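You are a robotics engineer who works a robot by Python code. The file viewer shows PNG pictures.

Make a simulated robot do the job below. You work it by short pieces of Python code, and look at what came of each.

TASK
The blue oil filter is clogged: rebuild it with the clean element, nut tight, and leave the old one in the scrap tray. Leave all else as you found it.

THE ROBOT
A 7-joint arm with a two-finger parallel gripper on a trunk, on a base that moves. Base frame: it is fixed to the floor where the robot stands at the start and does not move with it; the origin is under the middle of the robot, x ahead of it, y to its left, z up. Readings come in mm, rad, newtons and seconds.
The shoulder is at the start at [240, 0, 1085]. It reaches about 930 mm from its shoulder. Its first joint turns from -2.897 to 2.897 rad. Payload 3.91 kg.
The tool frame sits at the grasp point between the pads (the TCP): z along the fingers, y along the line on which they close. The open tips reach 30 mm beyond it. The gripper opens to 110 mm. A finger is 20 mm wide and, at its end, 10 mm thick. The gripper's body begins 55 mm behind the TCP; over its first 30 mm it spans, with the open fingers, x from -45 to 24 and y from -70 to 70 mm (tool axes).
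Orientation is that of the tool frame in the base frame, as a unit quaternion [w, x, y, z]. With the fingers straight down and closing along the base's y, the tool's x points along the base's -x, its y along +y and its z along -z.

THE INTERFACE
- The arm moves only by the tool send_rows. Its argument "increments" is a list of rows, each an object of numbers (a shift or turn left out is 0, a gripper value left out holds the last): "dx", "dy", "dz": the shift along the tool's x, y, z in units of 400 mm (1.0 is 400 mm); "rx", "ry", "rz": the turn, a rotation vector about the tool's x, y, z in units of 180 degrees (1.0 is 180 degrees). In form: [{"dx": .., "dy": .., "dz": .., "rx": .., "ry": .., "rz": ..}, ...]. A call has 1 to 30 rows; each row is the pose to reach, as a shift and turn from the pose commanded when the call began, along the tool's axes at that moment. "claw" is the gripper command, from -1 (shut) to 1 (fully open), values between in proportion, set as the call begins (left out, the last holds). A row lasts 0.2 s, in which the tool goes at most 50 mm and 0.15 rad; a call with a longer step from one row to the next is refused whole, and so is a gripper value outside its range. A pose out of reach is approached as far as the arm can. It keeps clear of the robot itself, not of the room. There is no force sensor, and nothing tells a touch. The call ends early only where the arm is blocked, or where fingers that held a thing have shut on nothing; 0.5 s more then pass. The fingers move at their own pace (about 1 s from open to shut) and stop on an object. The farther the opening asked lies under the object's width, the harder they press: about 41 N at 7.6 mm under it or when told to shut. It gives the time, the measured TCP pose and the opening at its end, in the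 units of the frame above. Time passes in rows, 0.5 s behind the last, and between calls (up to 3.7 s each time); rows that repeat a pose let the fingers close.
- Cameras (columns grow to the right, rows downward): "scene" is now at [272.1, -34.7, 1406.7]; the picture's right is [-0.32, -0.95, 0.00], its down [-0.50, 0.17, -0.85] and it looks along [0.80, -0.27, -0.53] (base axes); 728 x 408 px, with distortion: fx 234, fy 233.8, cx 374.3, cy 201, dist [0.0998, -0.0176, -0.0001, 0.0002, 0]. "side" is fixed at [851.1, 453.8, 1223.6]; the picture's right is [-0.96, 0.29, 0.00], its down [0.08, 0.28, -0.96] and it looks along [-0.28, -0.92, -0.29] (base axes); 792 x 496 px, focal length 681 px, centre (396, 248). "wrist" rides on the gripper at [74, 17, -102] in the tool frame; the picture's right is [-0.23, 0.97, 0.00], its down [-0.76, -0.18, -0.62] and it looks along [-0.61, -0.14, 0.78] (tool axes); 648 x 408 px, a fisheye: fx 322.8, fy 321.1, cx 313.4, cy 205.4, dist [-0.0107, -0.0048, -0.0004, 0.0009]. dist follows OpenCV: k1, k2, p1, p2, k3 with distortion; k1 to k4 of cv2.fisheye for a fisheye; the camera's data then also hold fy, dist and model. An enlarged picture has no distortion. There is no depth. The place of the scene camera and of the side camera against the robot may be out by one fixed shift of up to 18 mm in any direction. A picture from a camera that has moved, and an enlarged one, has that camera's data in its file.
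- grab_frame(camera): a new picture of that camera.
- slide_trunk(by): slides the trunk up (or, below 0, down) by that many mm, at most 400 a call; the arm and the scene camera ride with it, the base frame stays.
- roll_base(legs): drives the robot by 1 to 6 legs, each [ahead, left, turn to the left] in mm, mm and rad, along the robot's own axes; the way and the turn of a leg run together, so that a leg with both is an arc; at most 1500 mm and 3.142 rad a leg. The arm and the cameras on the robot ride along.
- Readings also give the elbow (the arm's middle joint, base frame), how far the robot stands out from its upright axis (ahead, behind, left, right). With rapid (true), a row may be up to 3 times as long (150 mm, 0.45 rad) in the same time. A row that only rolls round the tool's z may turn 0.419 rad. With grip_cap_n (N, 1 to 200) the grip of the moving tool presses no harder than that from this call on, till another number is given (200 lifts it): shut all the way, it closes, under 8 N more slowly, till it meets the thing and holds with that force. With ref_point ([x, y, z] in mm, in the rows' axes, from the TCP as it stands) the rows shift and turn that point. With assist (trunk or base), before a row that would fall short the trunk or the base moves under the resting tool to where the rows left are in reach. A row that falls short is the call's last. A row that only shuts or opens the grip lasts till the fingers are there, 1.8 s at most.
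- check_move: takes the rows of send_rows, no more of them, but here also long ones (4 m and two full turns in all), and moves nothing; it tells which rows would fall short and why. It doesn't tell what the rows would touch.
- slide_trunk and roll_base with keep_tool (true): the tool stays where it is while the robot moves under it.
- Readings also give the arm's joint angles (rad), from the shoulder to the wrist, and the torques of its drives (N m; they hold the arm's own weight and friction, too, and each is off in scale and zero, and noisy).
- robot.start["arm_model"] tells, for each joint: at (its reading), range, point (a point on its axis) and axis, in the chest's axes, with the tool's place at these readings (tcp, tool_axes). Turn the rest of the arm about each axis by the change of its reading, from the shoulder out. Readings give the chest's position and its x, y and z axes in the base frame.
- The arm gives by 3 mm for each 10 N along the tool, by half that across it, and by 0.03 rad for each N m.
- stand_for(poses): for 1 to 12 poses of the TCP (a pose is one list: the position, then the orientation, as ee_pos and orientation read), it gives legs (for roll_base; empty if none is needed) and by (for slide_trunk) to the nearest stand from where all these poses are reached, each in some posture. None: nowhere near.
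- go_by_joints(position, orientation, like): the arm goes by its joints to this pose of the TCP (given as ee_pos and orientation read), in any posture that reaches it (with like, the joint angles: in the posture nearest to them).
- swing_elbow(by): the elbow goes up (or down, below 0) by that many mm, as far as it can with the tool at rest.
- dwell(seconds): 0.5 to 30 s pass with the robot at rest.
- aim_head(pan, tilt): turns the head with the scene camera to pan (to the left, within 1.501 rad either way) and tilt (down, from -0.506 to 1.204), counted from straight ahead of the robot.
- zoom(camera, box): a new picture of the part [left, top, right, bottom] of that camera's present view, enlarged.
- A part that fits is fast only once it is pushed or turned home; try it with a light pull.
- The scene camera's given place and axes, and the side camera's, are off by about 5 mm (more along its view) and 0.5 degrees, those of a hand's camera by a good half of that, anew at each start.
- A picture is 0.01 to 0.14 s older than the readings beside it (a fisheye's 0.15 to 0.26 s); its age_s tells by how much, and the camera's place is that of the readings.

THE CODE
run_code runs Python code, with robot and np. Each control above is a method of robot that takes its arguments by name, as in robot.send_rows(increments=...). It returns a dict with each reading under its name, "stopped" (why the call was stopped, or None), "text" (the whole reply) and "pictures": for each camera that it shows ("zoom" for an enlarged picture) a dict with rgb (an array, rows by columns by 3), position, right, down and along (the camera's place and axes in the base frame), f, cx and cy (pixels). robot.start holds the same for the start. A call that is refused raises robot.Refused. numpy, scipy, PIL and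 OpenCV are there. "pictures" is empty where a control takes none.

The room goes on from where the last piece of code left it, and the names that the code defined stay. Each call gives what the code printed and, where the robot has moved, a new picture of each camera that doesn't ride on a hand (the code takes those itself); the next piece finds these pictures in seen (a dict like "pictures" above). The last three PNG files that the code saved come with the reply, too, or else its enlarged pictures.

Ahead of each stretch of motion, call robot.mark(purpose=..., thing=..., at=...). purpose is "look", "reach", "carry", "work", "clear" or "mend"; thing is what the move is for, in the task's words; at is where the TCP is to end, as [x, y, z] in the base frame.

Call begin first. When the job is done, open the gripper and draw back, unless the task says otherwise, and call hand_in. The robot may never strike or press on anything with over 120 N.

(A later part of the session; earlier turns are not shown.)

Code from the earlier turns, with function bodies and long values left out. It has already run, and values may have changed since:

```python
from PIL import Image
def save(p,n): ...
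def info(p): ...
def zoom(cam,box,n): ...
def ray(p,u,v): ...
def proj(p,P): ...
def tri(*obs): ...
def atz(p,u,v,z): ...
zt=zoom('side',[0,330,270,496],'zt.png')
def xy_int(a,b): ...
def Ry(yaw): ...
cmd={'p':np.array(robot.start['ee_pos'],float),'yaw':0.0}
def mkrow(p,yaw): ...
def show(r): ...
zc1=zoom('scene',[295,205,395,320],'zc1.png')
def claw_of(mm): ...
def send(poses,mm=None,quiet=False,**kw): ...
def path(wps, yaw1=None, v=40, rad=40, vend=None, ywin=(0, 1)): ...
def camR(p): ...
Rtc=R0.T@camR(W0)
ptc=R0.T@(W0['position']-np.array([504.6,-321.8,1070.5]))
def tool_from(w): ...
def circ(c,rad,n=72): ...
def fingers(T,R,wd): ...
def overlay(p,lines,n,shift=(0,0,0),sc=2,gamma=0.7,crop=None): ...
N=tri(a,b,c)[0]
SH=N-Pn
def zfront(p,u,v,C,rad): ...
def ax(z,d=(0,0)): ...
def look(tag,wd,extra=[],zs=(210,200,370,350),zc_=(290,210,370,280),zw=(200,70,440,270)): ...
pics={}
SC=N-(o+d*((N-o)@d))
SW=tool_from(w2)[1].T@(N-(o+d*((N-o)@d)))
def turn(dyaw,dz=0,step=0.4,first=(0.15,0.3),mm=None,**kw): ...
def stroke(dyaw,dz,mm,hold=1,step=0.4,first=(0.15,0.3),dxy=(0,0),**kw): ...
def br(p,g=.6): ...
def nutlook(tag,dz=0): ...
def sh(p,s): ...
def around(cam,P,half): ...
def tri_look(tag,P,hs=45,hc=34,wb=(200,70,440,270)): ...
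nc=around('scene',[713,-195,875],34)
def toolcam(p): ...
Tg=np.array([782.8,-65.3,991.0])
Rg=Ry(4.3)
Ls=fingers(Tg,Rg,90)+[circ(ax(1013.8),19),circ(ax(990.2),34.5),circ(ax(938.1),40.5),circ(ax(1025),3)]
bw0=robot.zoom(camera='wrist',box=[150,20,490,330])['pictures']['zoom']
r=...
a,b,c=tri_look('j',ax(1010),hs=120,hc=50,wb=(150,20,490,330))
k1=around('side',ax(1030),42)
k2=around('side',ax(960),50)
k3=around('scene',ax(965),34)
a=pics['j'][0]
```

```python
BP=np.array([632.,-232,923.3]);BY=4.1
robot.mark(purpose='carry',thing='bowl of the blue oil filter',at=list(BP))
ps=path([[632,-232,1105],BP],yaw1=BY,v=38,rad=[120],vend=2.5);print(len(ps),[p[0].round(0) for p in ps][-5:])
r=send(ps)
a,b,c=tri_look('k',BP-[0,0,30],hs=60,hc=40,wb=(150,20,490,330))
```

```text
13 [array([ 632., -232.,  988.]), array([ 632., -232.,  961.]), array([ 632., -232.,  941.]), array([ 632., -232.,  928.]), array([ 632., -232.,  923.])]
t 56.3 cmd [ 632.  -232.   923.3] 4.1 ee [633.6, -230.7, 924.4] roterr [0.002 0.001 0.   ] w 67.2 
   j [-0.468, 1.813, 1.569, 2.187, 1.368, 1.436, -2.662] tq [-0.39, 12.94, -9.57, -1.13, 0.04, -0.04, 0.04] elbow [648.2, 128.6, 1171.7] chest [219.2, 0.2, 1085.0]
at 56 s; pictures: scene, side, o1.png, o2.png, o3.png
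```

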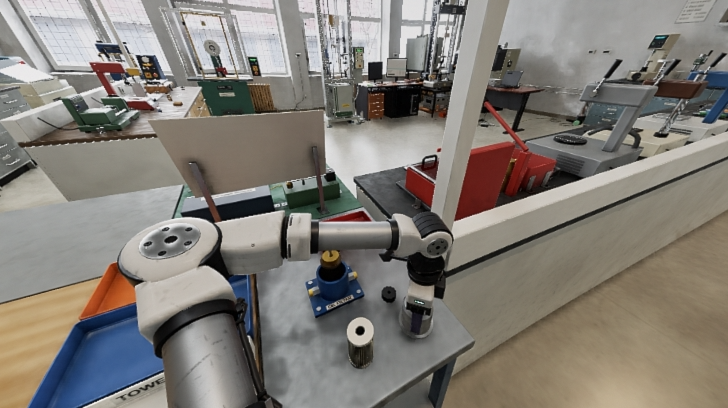

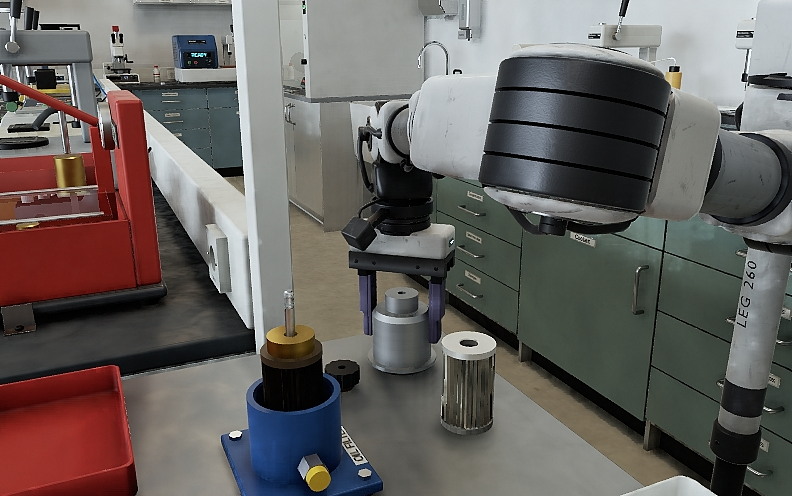

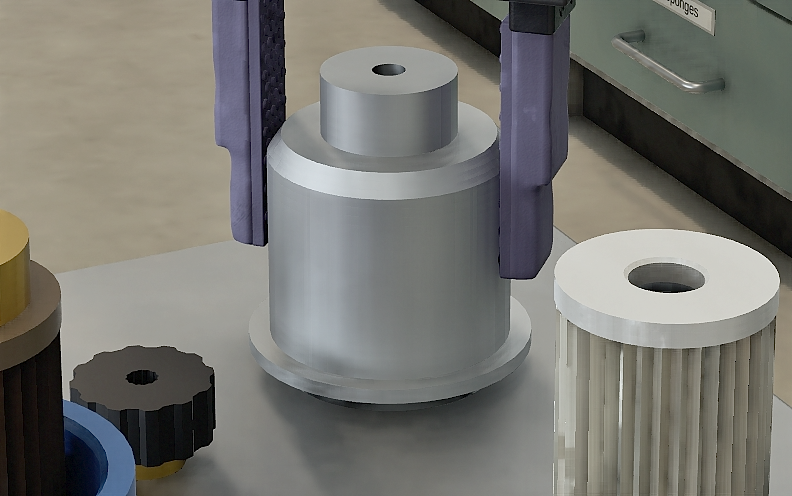

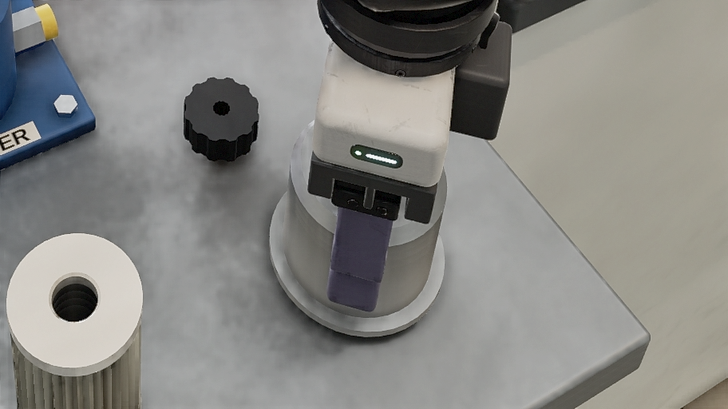

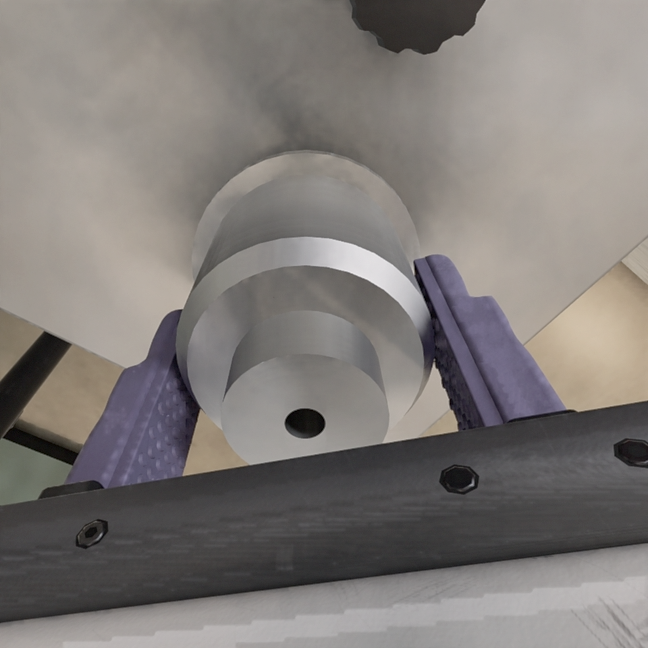

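```python
robot.mark(purpose='clear',thing='bowl of the blue oil filter',at=list(BP))
r=send([(cmd['p'].copy(),cmd['yaw'])],mm=84)
kb=around('side',BP-[0,0,30],60)
robot.mark(purpose='reach',thing='brass spacer of the blue oil filter',at=list(ax(1004.5)))
ps=path([[632,-232,1072],ax(1072),ax(1004.5)],yaw1=4.3,v=40,rad=[90,40],vend=4,ywin=(0.25,0.8));print(len(ps))
r=send(ps,mm=84)
a,b,c=tri_look('l',ax(985),hs=60,hc=36,wb=(150,20,490,330))
def ovl(tag,Tg,yaw,wd,extra):
    a,b,c=pics[tag][:3];Rg=Ry(yaw);Ls=fingers(np.array(Tg),Rg,wd)+extra
    overlay(a,Ls,'o1.png',shift=SH,crop=(90,0,700,496));overlay(b,Ls,'o2.png',shift=SC,crop=(150,0,580,408))
    overlay(toolcam(c),[(np.array(L)-Tg)@Rg for L in Ls],'o3.png',crop=(100,80,560,520))
ovl('l',cmd['p'],4.3,84,[circ(ax(985.6),20),circ(ax(973.3),26),circ(ax(1025),3)])
kb2=around('side',BP-[0,0,30],60);kc2=around('scene',BP-[0,0,30],40)
print(np.abs(kb['rgb'][30:110,310:470].astype(float)-pics['k'][0]['rgb'][30:110,310:470]).mean())
```

```text
t 57.0 cmd [ 632.  -232.   923.3] 4.1 ee [632.7, -231.6, 923.7] roterr [0.002 0.001 0.   ] w 84.0 
   j [-0.468, 1.812, 1.571, 2.189, 1.372, 1.435, -2.662] tq [0.52, 13.08, -9.72, -1.54, -0.08, 0.13, 0.01] elbow [647.6, 126.5, 1171.4] chest [219.4, 0.0, 1084.8]
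13
t 60.1 cmd [ 783.3  -65.1 1004.5] 4.3 ee [784.5, -63.0, 1003.3] roterr [ 0.004 -0.002 -0.003] w 84.0 
   j [-0.824, 1.785, 1.405, 1.871, 1.318, 1.663, -2.229] tq [0.06, 15.56, -10.73, -1.34, -0.01, 0.08, -0.01] elbow [581.3, 234.4, 1163.1] chest [218.8, -1.0, 1084.0]
3.7275260416666667
at 60 s; pictures: scene, side, o1.png, o2.png, o3.png
```

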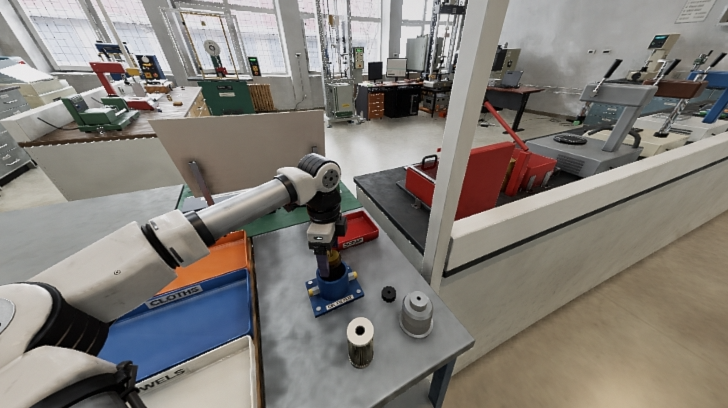

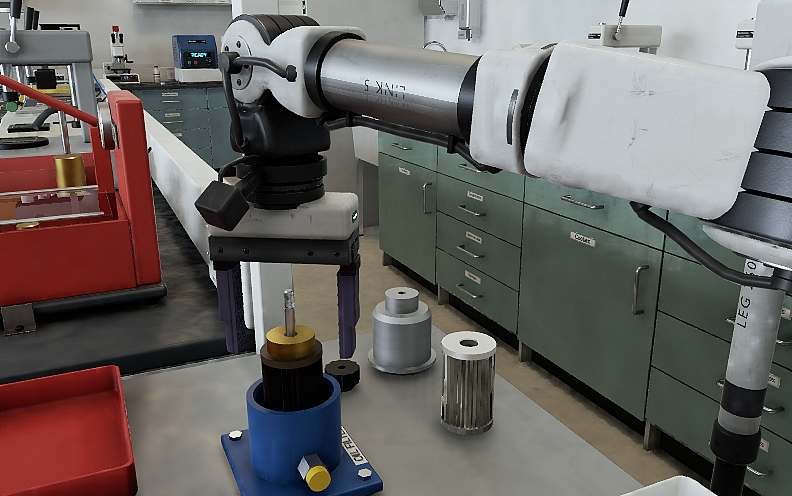

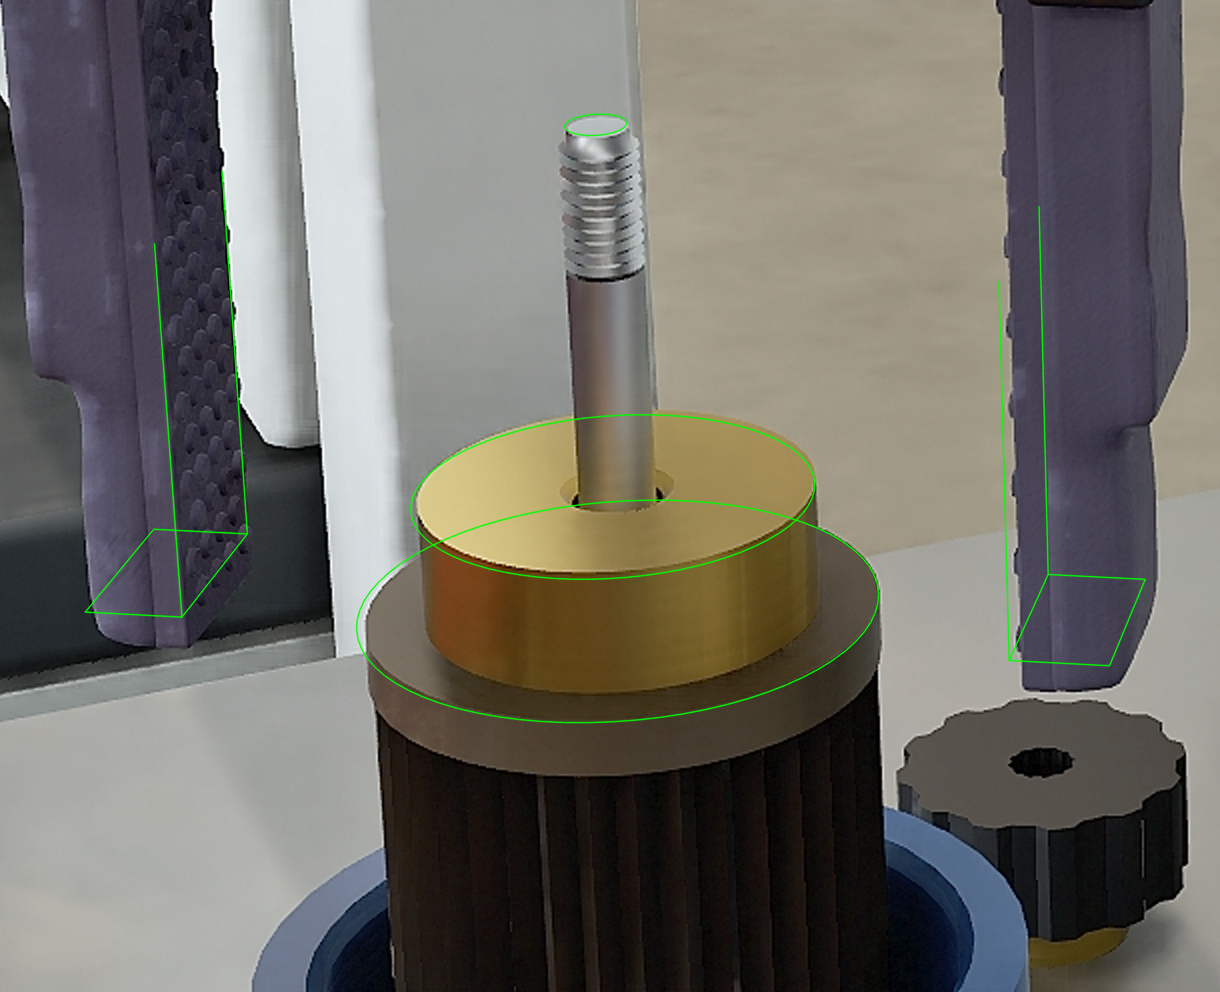

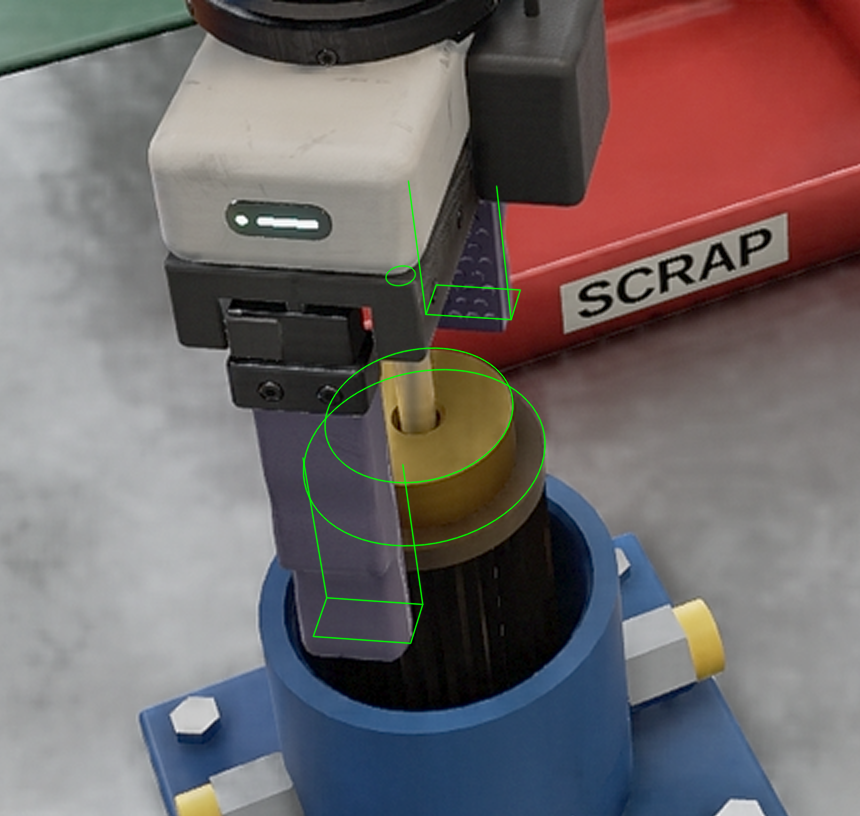

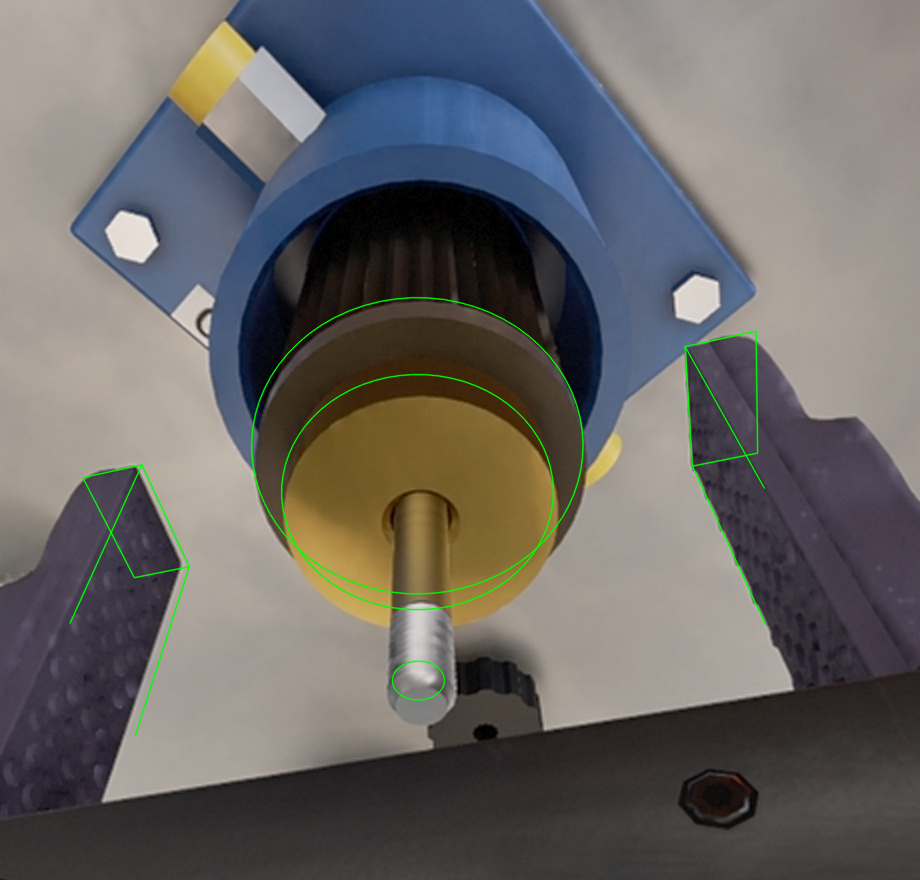

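```python
cmd['p']=np.array([783.0,-63.1,1002.0])
r=send([(ax(1005.3),4.3)],mm=57)
a,b,c=tri_look('m',ax(985),hs=60,hc=36,wb=(150,20,490,330))
ovl('m',cmd['p'],4.3,57,[circ(ax(985.8),20),circ(ax(973.3),26),circ(ax(1025),3)])
```

```text
t 60.8 cmd [ 783.3  -65.1 1005.3] 4.3 ee [783.8, -66.2, 1007.2] roterr [ 0.004 -0.002 -0.003] w 57.1 
   j [-0.817, 1.791, 1.4, 1.866, 1.312, 1.669, -2.234] tq [-0.11, 15.28, -10.46, -1.4, 0.0, 0.04, 0.01] elbow [585.8, 230.8, 1168.2] chest [218.9, -1.1, 1084.0]
at 61 s; pictures: scene, side, o1.png, o2.png, o3.png
```

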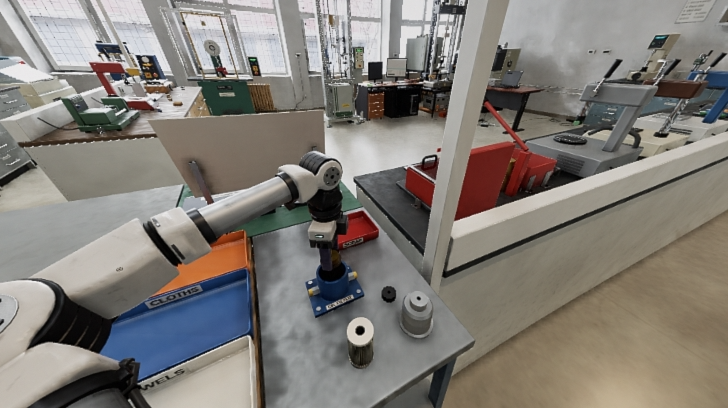

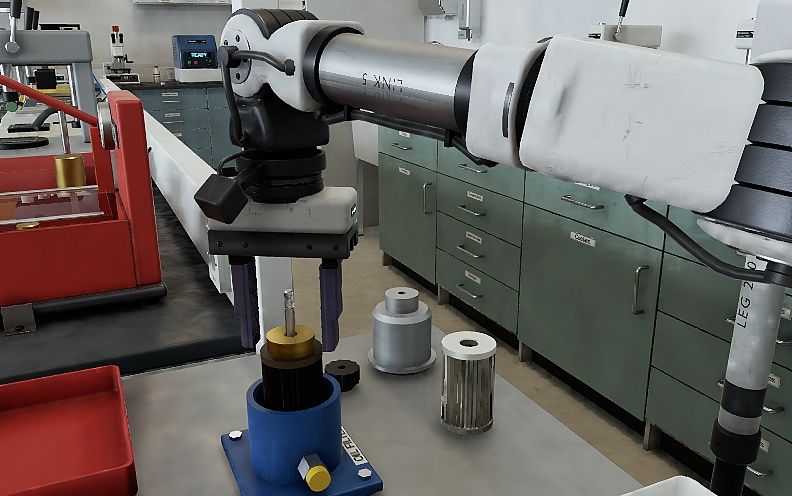

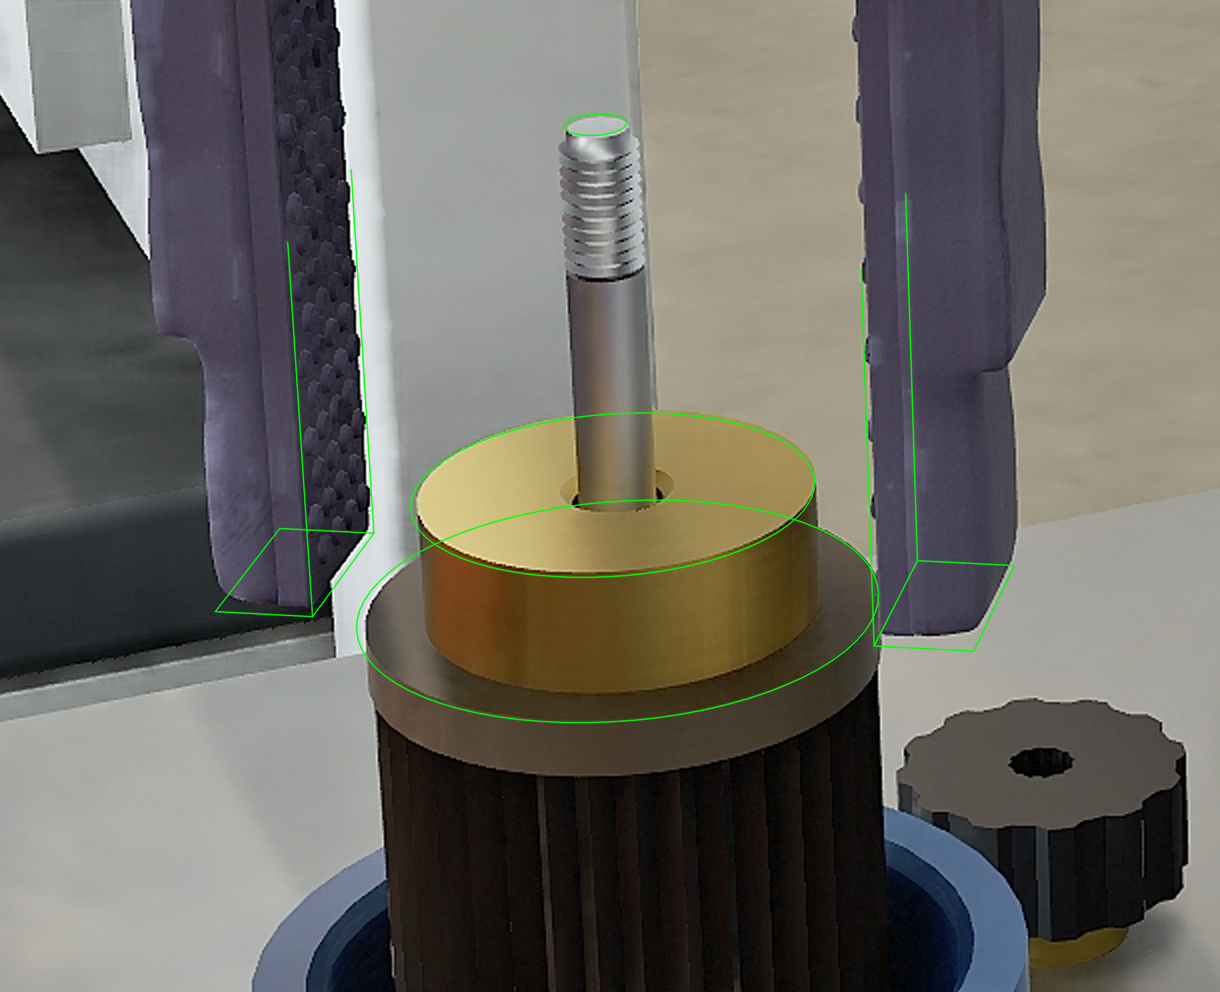

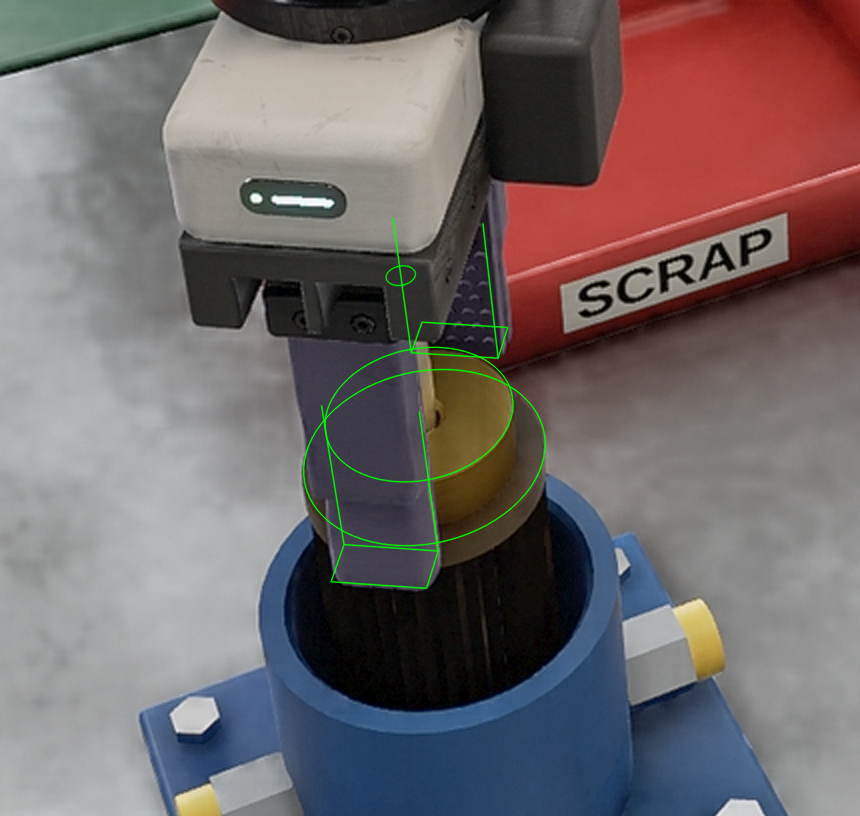

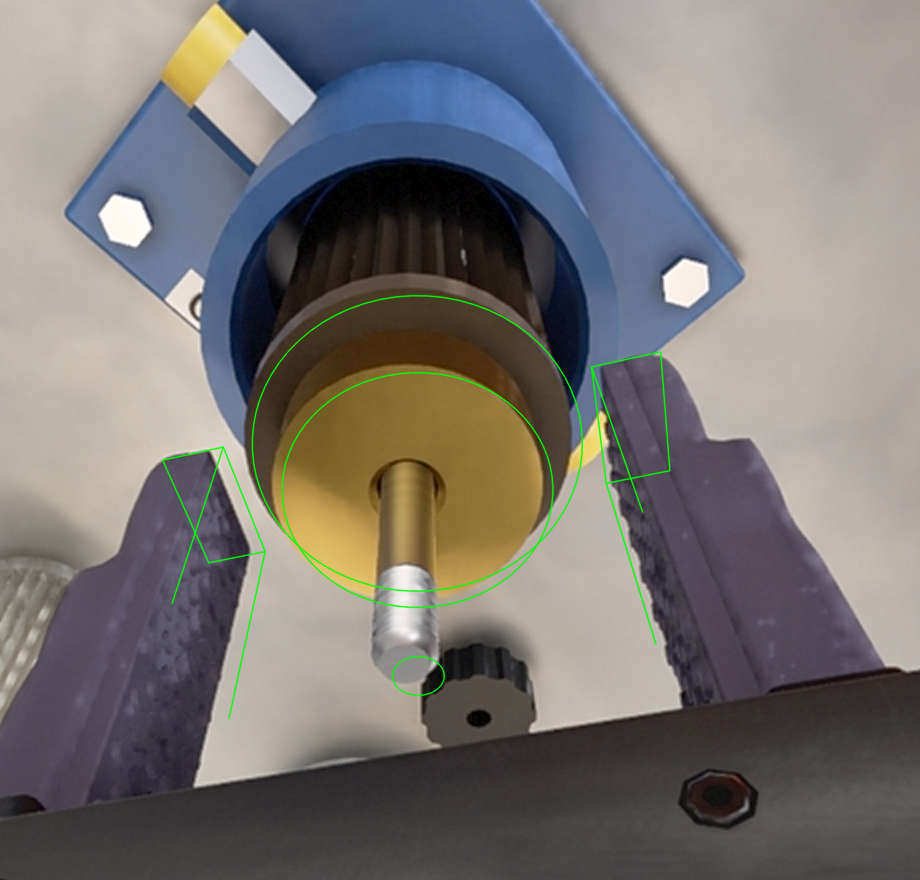

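```python
SP=np.array([670.,5,891.5]);SY=4.3
robot.mark(purpose='carry',thing='brass spacer of the blue oil filter',at=list(SP))
cmd['p']=np.array([783.7,-65.9,1005.7])
r=send([(ax(1005.3),4.3)]*3,mm=0)
sw0=robot.zoom(camera='wrist',box=[150,20,490,330])['pictures']['zoom'];ss0=around('side',ax(985),60)
if 35<r['gripper_width']<42:
    r=send([(ax(1005.3+d),4.3) for d in (3,9,18,28,38,48,58,70)])
a,b,c=tri_look('n',ax(1020),hs=70,hc=40,wb=(150,20,490,330))
Image.fromarray(np.hstack([br(sw0,.7),br(c,.7)])).save('o3.png')
```

```text
t 62.2 cmd [ 783.3  -65.1 1005.3] 4.3 ee [783.5, -65.6, 1006.0] roterr [ 0.004 -0.002 -0.003] w 39.3 
   j [-0.819, 1.791, 1.401, 1.868, 1.312, 1.667, -2.234] tq [0.25, 15.34, -10.45, -1.39, -0.02, 0.08, 0.02] elbow [583.3, 233.6, 1166.8] chest [218.9, -1.1, 1084.0]
t 64.2 cmd [ 783.3  -65.1 1075.3] 4.3 ee [783.8, -65.9, 1077.4] roterr [ 0.002 -0.003 -0.003] w 39.3 
   j [-0.805, 1.885, 1.304, 1.775, 1.208, 1.756, -2.201] tq [0.63, 15.6, -10.34, -2.22, -0.04, 0.11, -0.05] elbow [580.8, 221.2, 1205.4] chest [218.9, -1.1, 1084.0]
at 64 s; pictures: scene, side, o1.png, o2.png, o3.png
```

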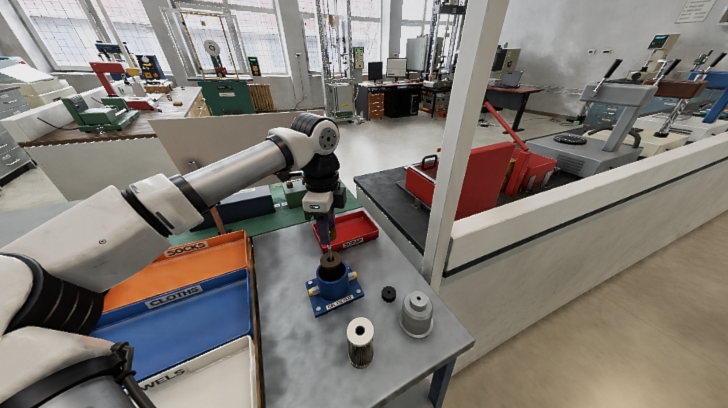

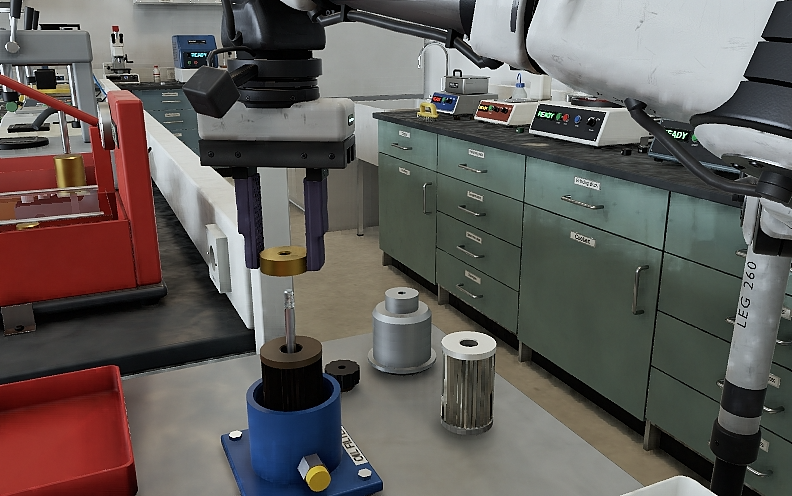

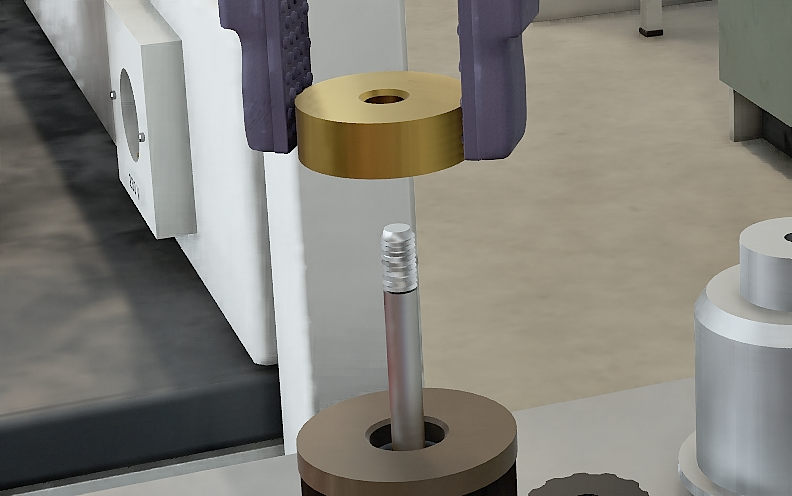

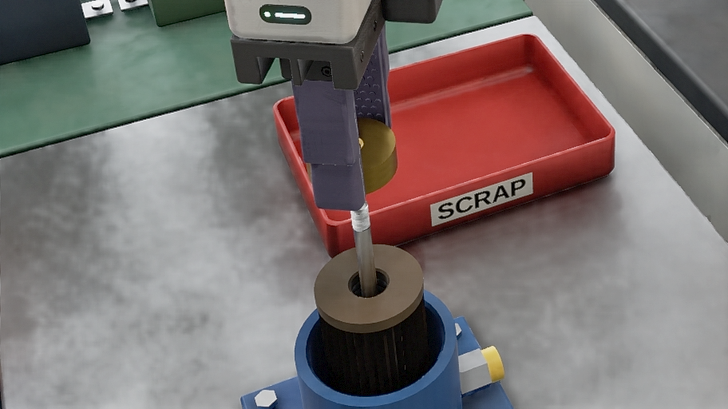

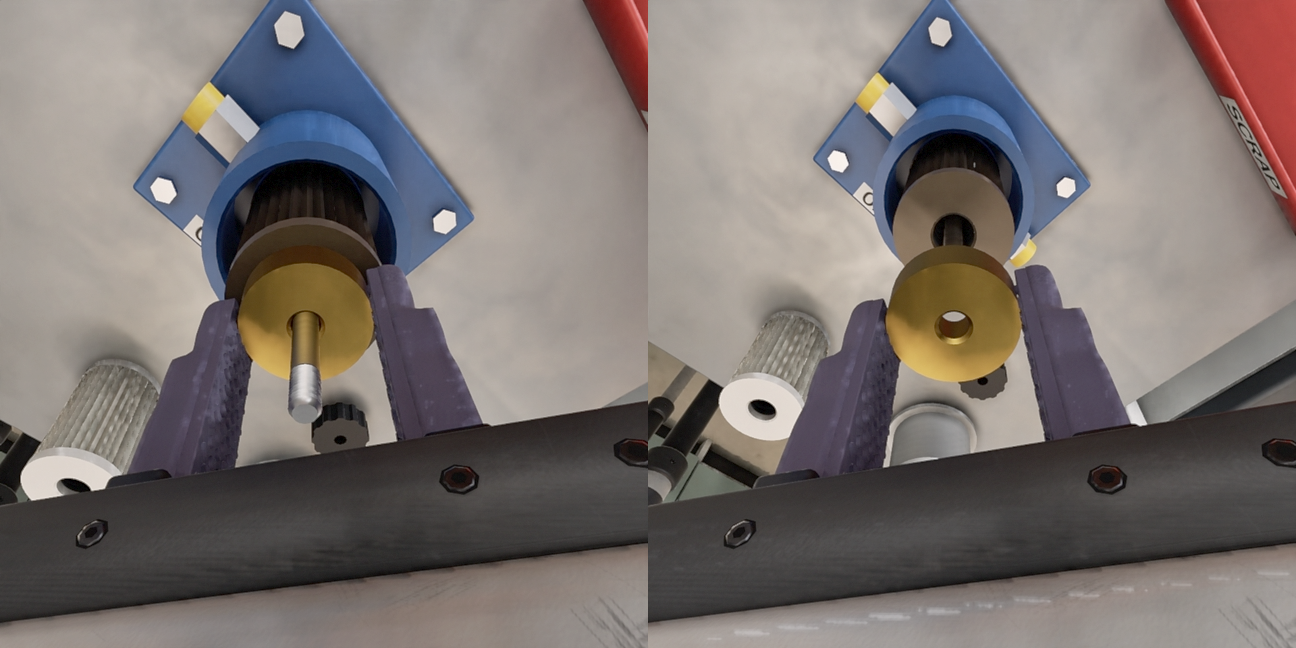

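```python
ps=path([[670,5,1076],SP],yaw1=SY,v=38,rad=[95],vend=2.5);print(len(ps))
r=send(ps)
a,b,c=tri_look('o',SP-[0,0,25],hs=60,hc=40,wb=(150,20,490,330))
```

```text
11
t 66.6 cmd [670.    5.  891.5] 4.3 ee [669.6, 4.4, 891.0] roterr [ 0.004 -0.002 -0.003] w 39.3 
   j [-1.173, 1.625, 1.555, 2.325, 1.524, 1.546, -2.307] tq [0.13, 12.96, -9.97, -0.45, 0.02, 0.04, -0.05] elbow [490.1, 323.1, 1104.5] chest [219.1, -1.1, 1084.5]
at 67 s; pictures: scene, side, o1.png, o2.png, o3.png
```

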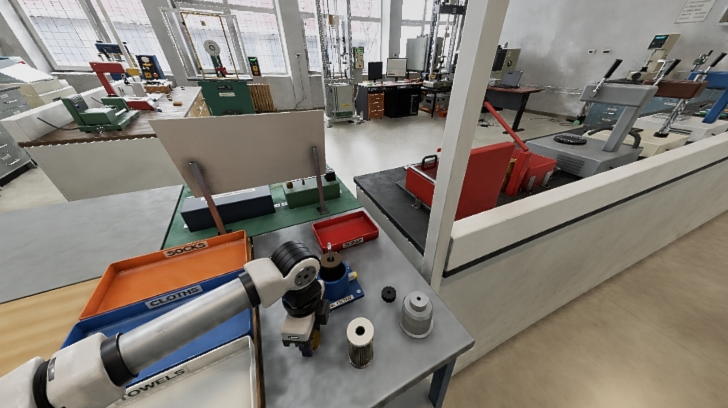

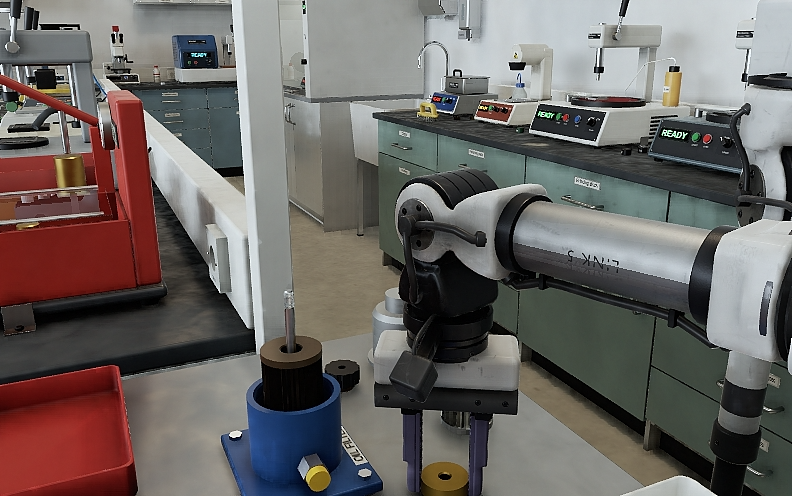

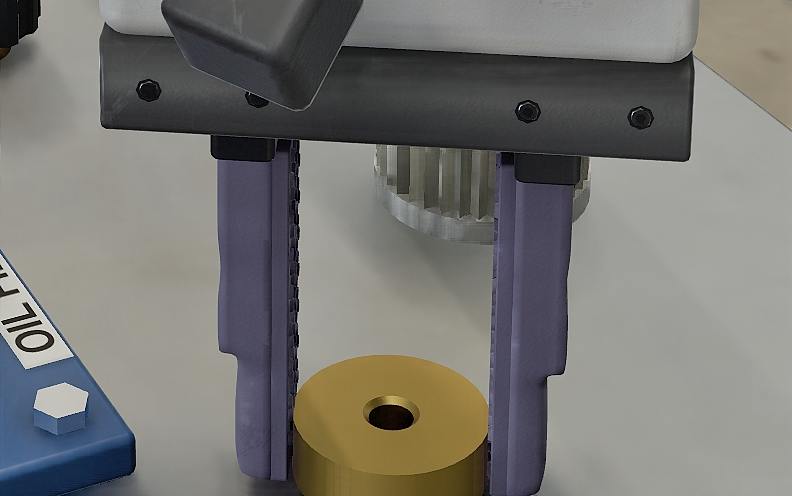

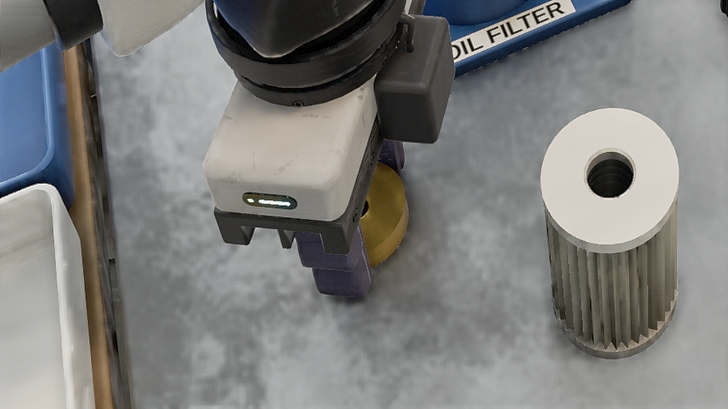

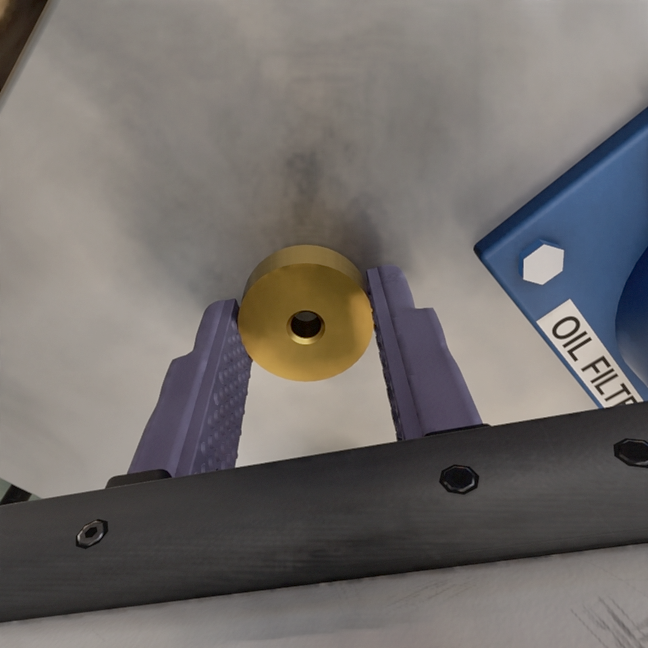

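```python
robot.mark(purpose='clear',thing='brass spacer of the blue oil filter',at=list(SP))
r=send([(cmd['p'].copy(),cmd['yaw'])],mm=66)
so=around('side',SP-[0,0,25],60);swo=robot.zoom(camera='wrist',box=[150,20,490,330])['pictures']['zoom']
robot.mark(purpose='reach',thing='old element',at=list(ax(982)))
ps=path([[670,5,1078],ax(1078),ax(982)],yaw1=4.3,v=40,rad=[55,45],vend=4);print(len(ps))
r=send(ps,mm=68)
a,b,c=tri_look('p',ax(985),hs=60,hc=36,wb=(150,20,490,330))
ovl('p',cmd['p'],4.3,68,[circ(ax(973.3),25.5),circ(ax(1025),3)])
print('tray',[atz(sh(zc1,SC),u,v,893) for u,v in((247,68),(428,21),(487,90))],atz(sh(zt,SH),388,397,893),atz(sh(zt,SH),345,115,893))
```

```text
t 67.6 cmd [670.    5.  891.5] 4.3 ee [669.6, 4.4, 891.2] roterr [ 0.004 -0.002 -0.003] w 66.2 
   j [-1.173, 1.625, 1.555, 2.325, 1.524, 1.546, -2.307] tq [0.11, 12.86, -9.15, -0.3, -0.03, 0.04, 0.01] elbow [490.5, 317.3, 1105.3] chest [218.9, -1.1, 1084.5]
13
t 70.5 cmd [783.3 -65.1 982. ] 4.3 ee [783.4, -66.7, 982.5] roterr [-0.003 -0.002 -0.001] w 69.4 
   j [-0.824, 1.77, 1.445, 1.888, 1.342, 1.62, -2.238] tq [0.3, 15.64, -10.73, -1.02, 0.05, -0.01, 0.02] elbow [582.0, 233.2, 1158.9] chest [219.0, -1.1, 1083.8]
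tray [array([1050.8,  -39. ,  893. ]), array([1072.2, -230.3,  893. ]), array([ 943.5, -250.8,  893. ])] [915.4 -60.6 893. ] [ 940.8 -245.9  893. ]
at 71 s; pictures: scene, side, o1.png, o2.png, o3.png
```

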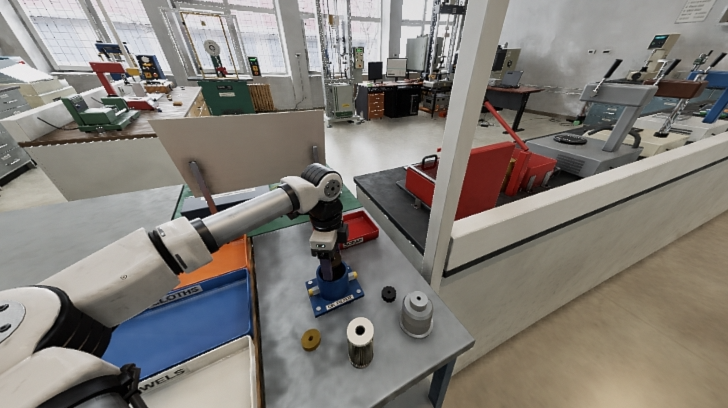

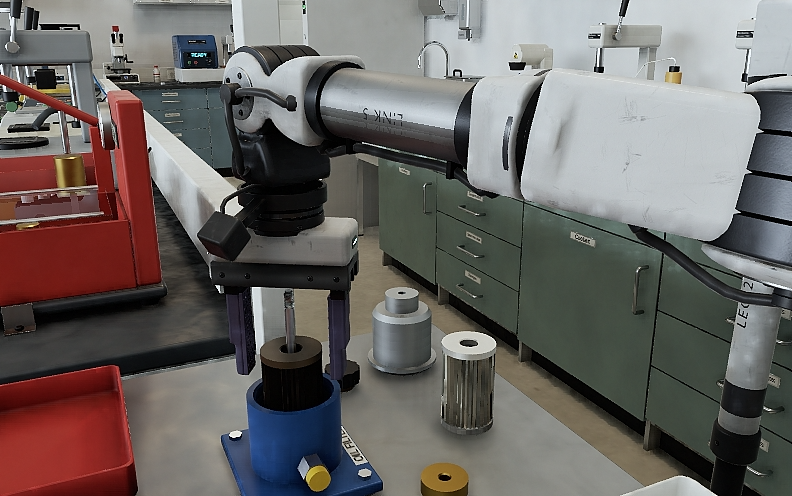

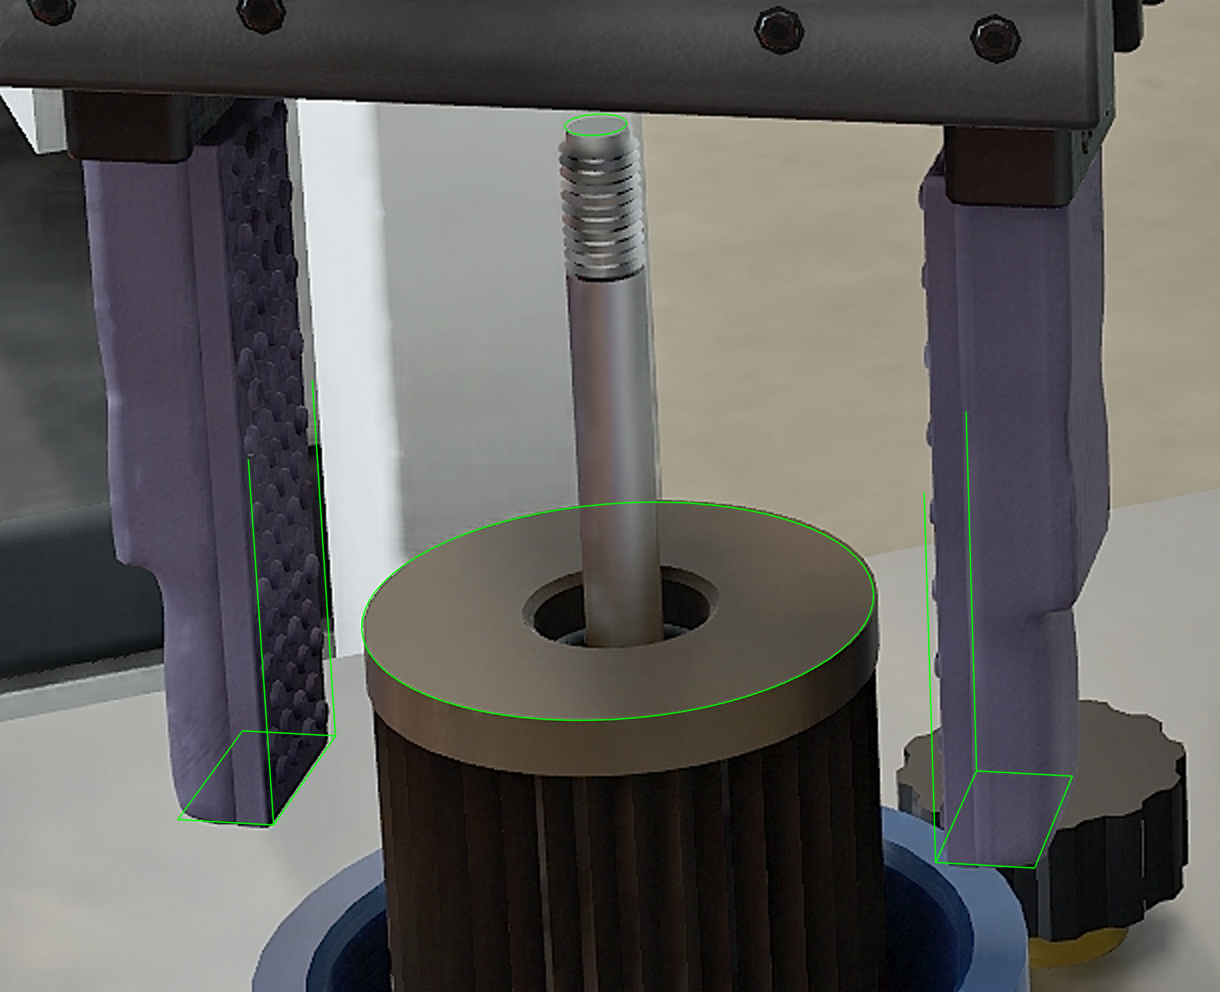

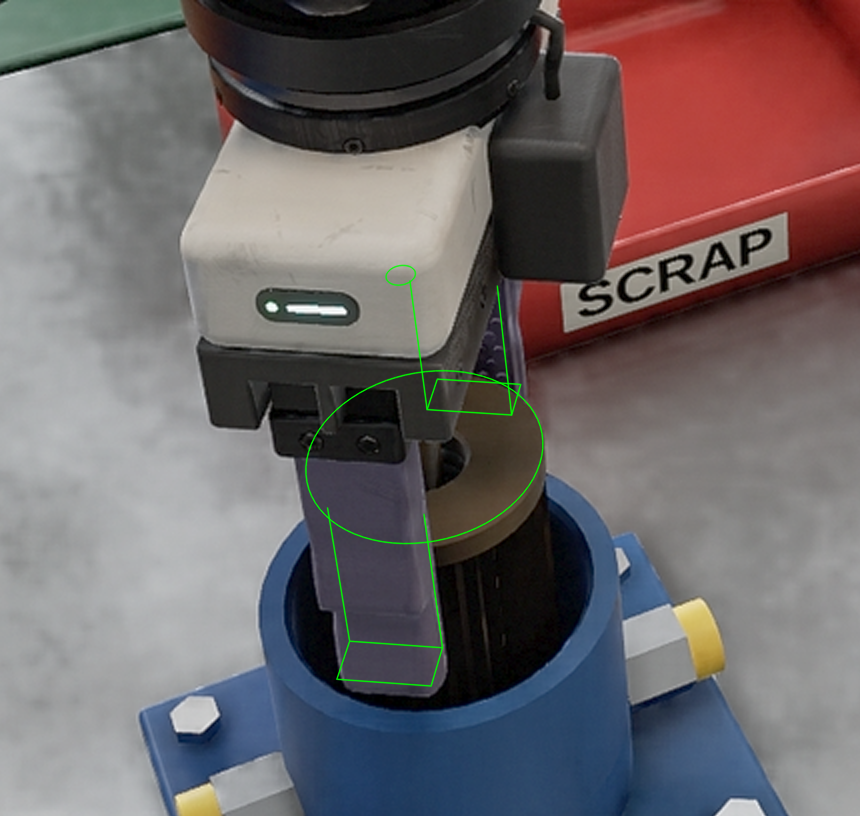

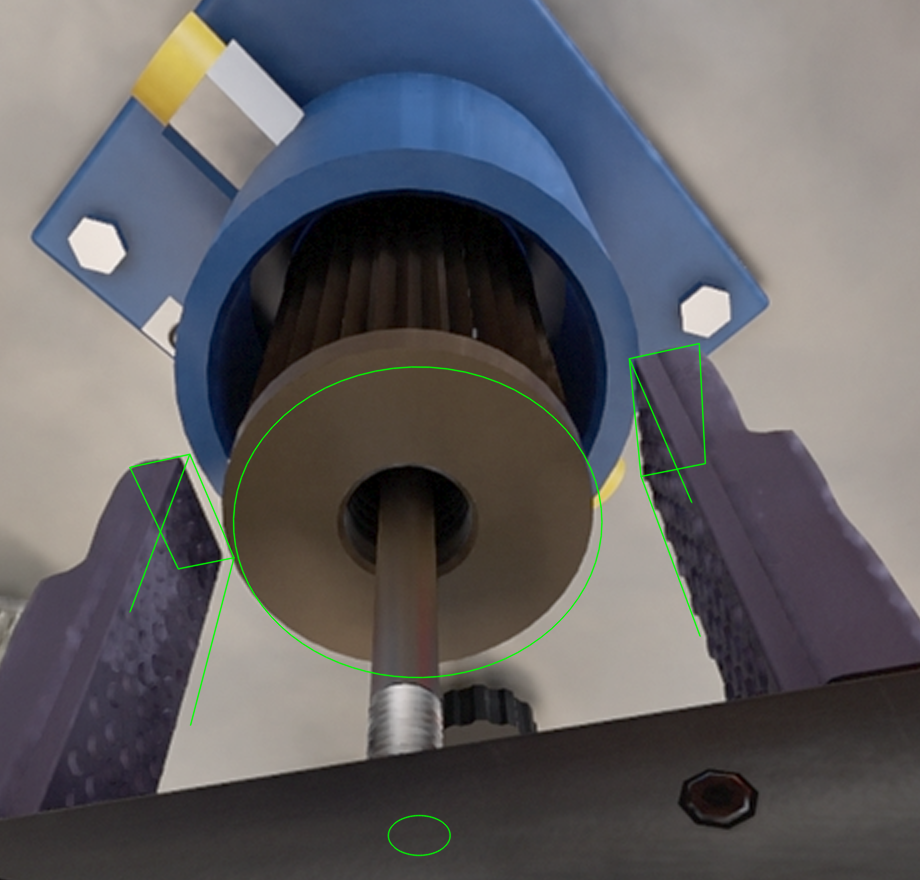

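```python
TP=np.array([982.,-128,955]);TY=4.5
robot.mark(purpose='carry',thing='old element',at=list(TP))
cmd['p']=np.array([783.4,-66.2,982.0])
r=send([(ax(982),4.3)]*3,mm=0,grip_cap_n=30)
ew0=robot.zoom(camera='wrist',box=[150,20,490,330])['pictures']['zoom'];es0=around('side',ax(985),60)
if 46<r['gripper_width']<54:
    r=send([(ax(982+d),4.3) for d in (3,9,20,38,62,88,114,136,150)])
a,b,c=tri_look('q',ax(1020),hs=130,hc=50,wb=(150,20,490,330))
Image.fromarray(np.hstack([br(ew0,.7),br(c,.7)])).save('o3.png')
ps=path([[982,-128,1134],TP],yaw1=TY,v=38,rad=[150],vend=2.5)
print(robot.check_move(increments=[mkrow(*x) for x in ps])['text'],[x[0].round(0) for x in ps])
```

```text
t 71.6 cmd [783.3 -65.1 982. ] 4.3 ee [782.8, -66.0, 981.1] roterr [-0.003 -0.002 -0.001] w 51.6 
   j [-0.826, 1.77, 1.445, 1.887, 1.342, 1.62, -2.236] tq [-0.03, 15.25, -10.4, -1.16, 0.07, -0.06, 0.01] elbow [581.1, 233.6, 1157.7] chest [218.9, -1.1, 1083.8]
t 73.8 cmd [ 783.3  -65.1 1132. ] 4.3 ee [785.2, -64.7, 1134.1] roterr [-0.006 -0.002 -0.001] w 51.2 
   j [-0.782, 1.955, 1.237, 1.67, 1.138, 1.833, -2.166] tq [0.7, 15.67, -9.78, -2.26, -0.06, 0.09, 0.0] elbow [577.0, 210.6, 1229.1] chest [219.0, -1.1, 1083.9]
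every row is in reach [array([ 798.,  -70., 1132.]), array([ 824.,  -78., 1132.]), array([ 860.,  -89., 1132.]), array([ 894., -100., 1126.]), array([ 927., -111., 1112.]), array([ 953., -119., 1088.]), array([ 971., -124., 1056.]), array([ 979., -127., 1022.]), array([ 982., -128.,  994.]), array([ 982., -128.,  973.]), array([ 982., -128.,  960.]), array([ 982., -128.,  955.])]
at 74 s; pictures: scene, side, o1.png, o2.png, o3.png
```

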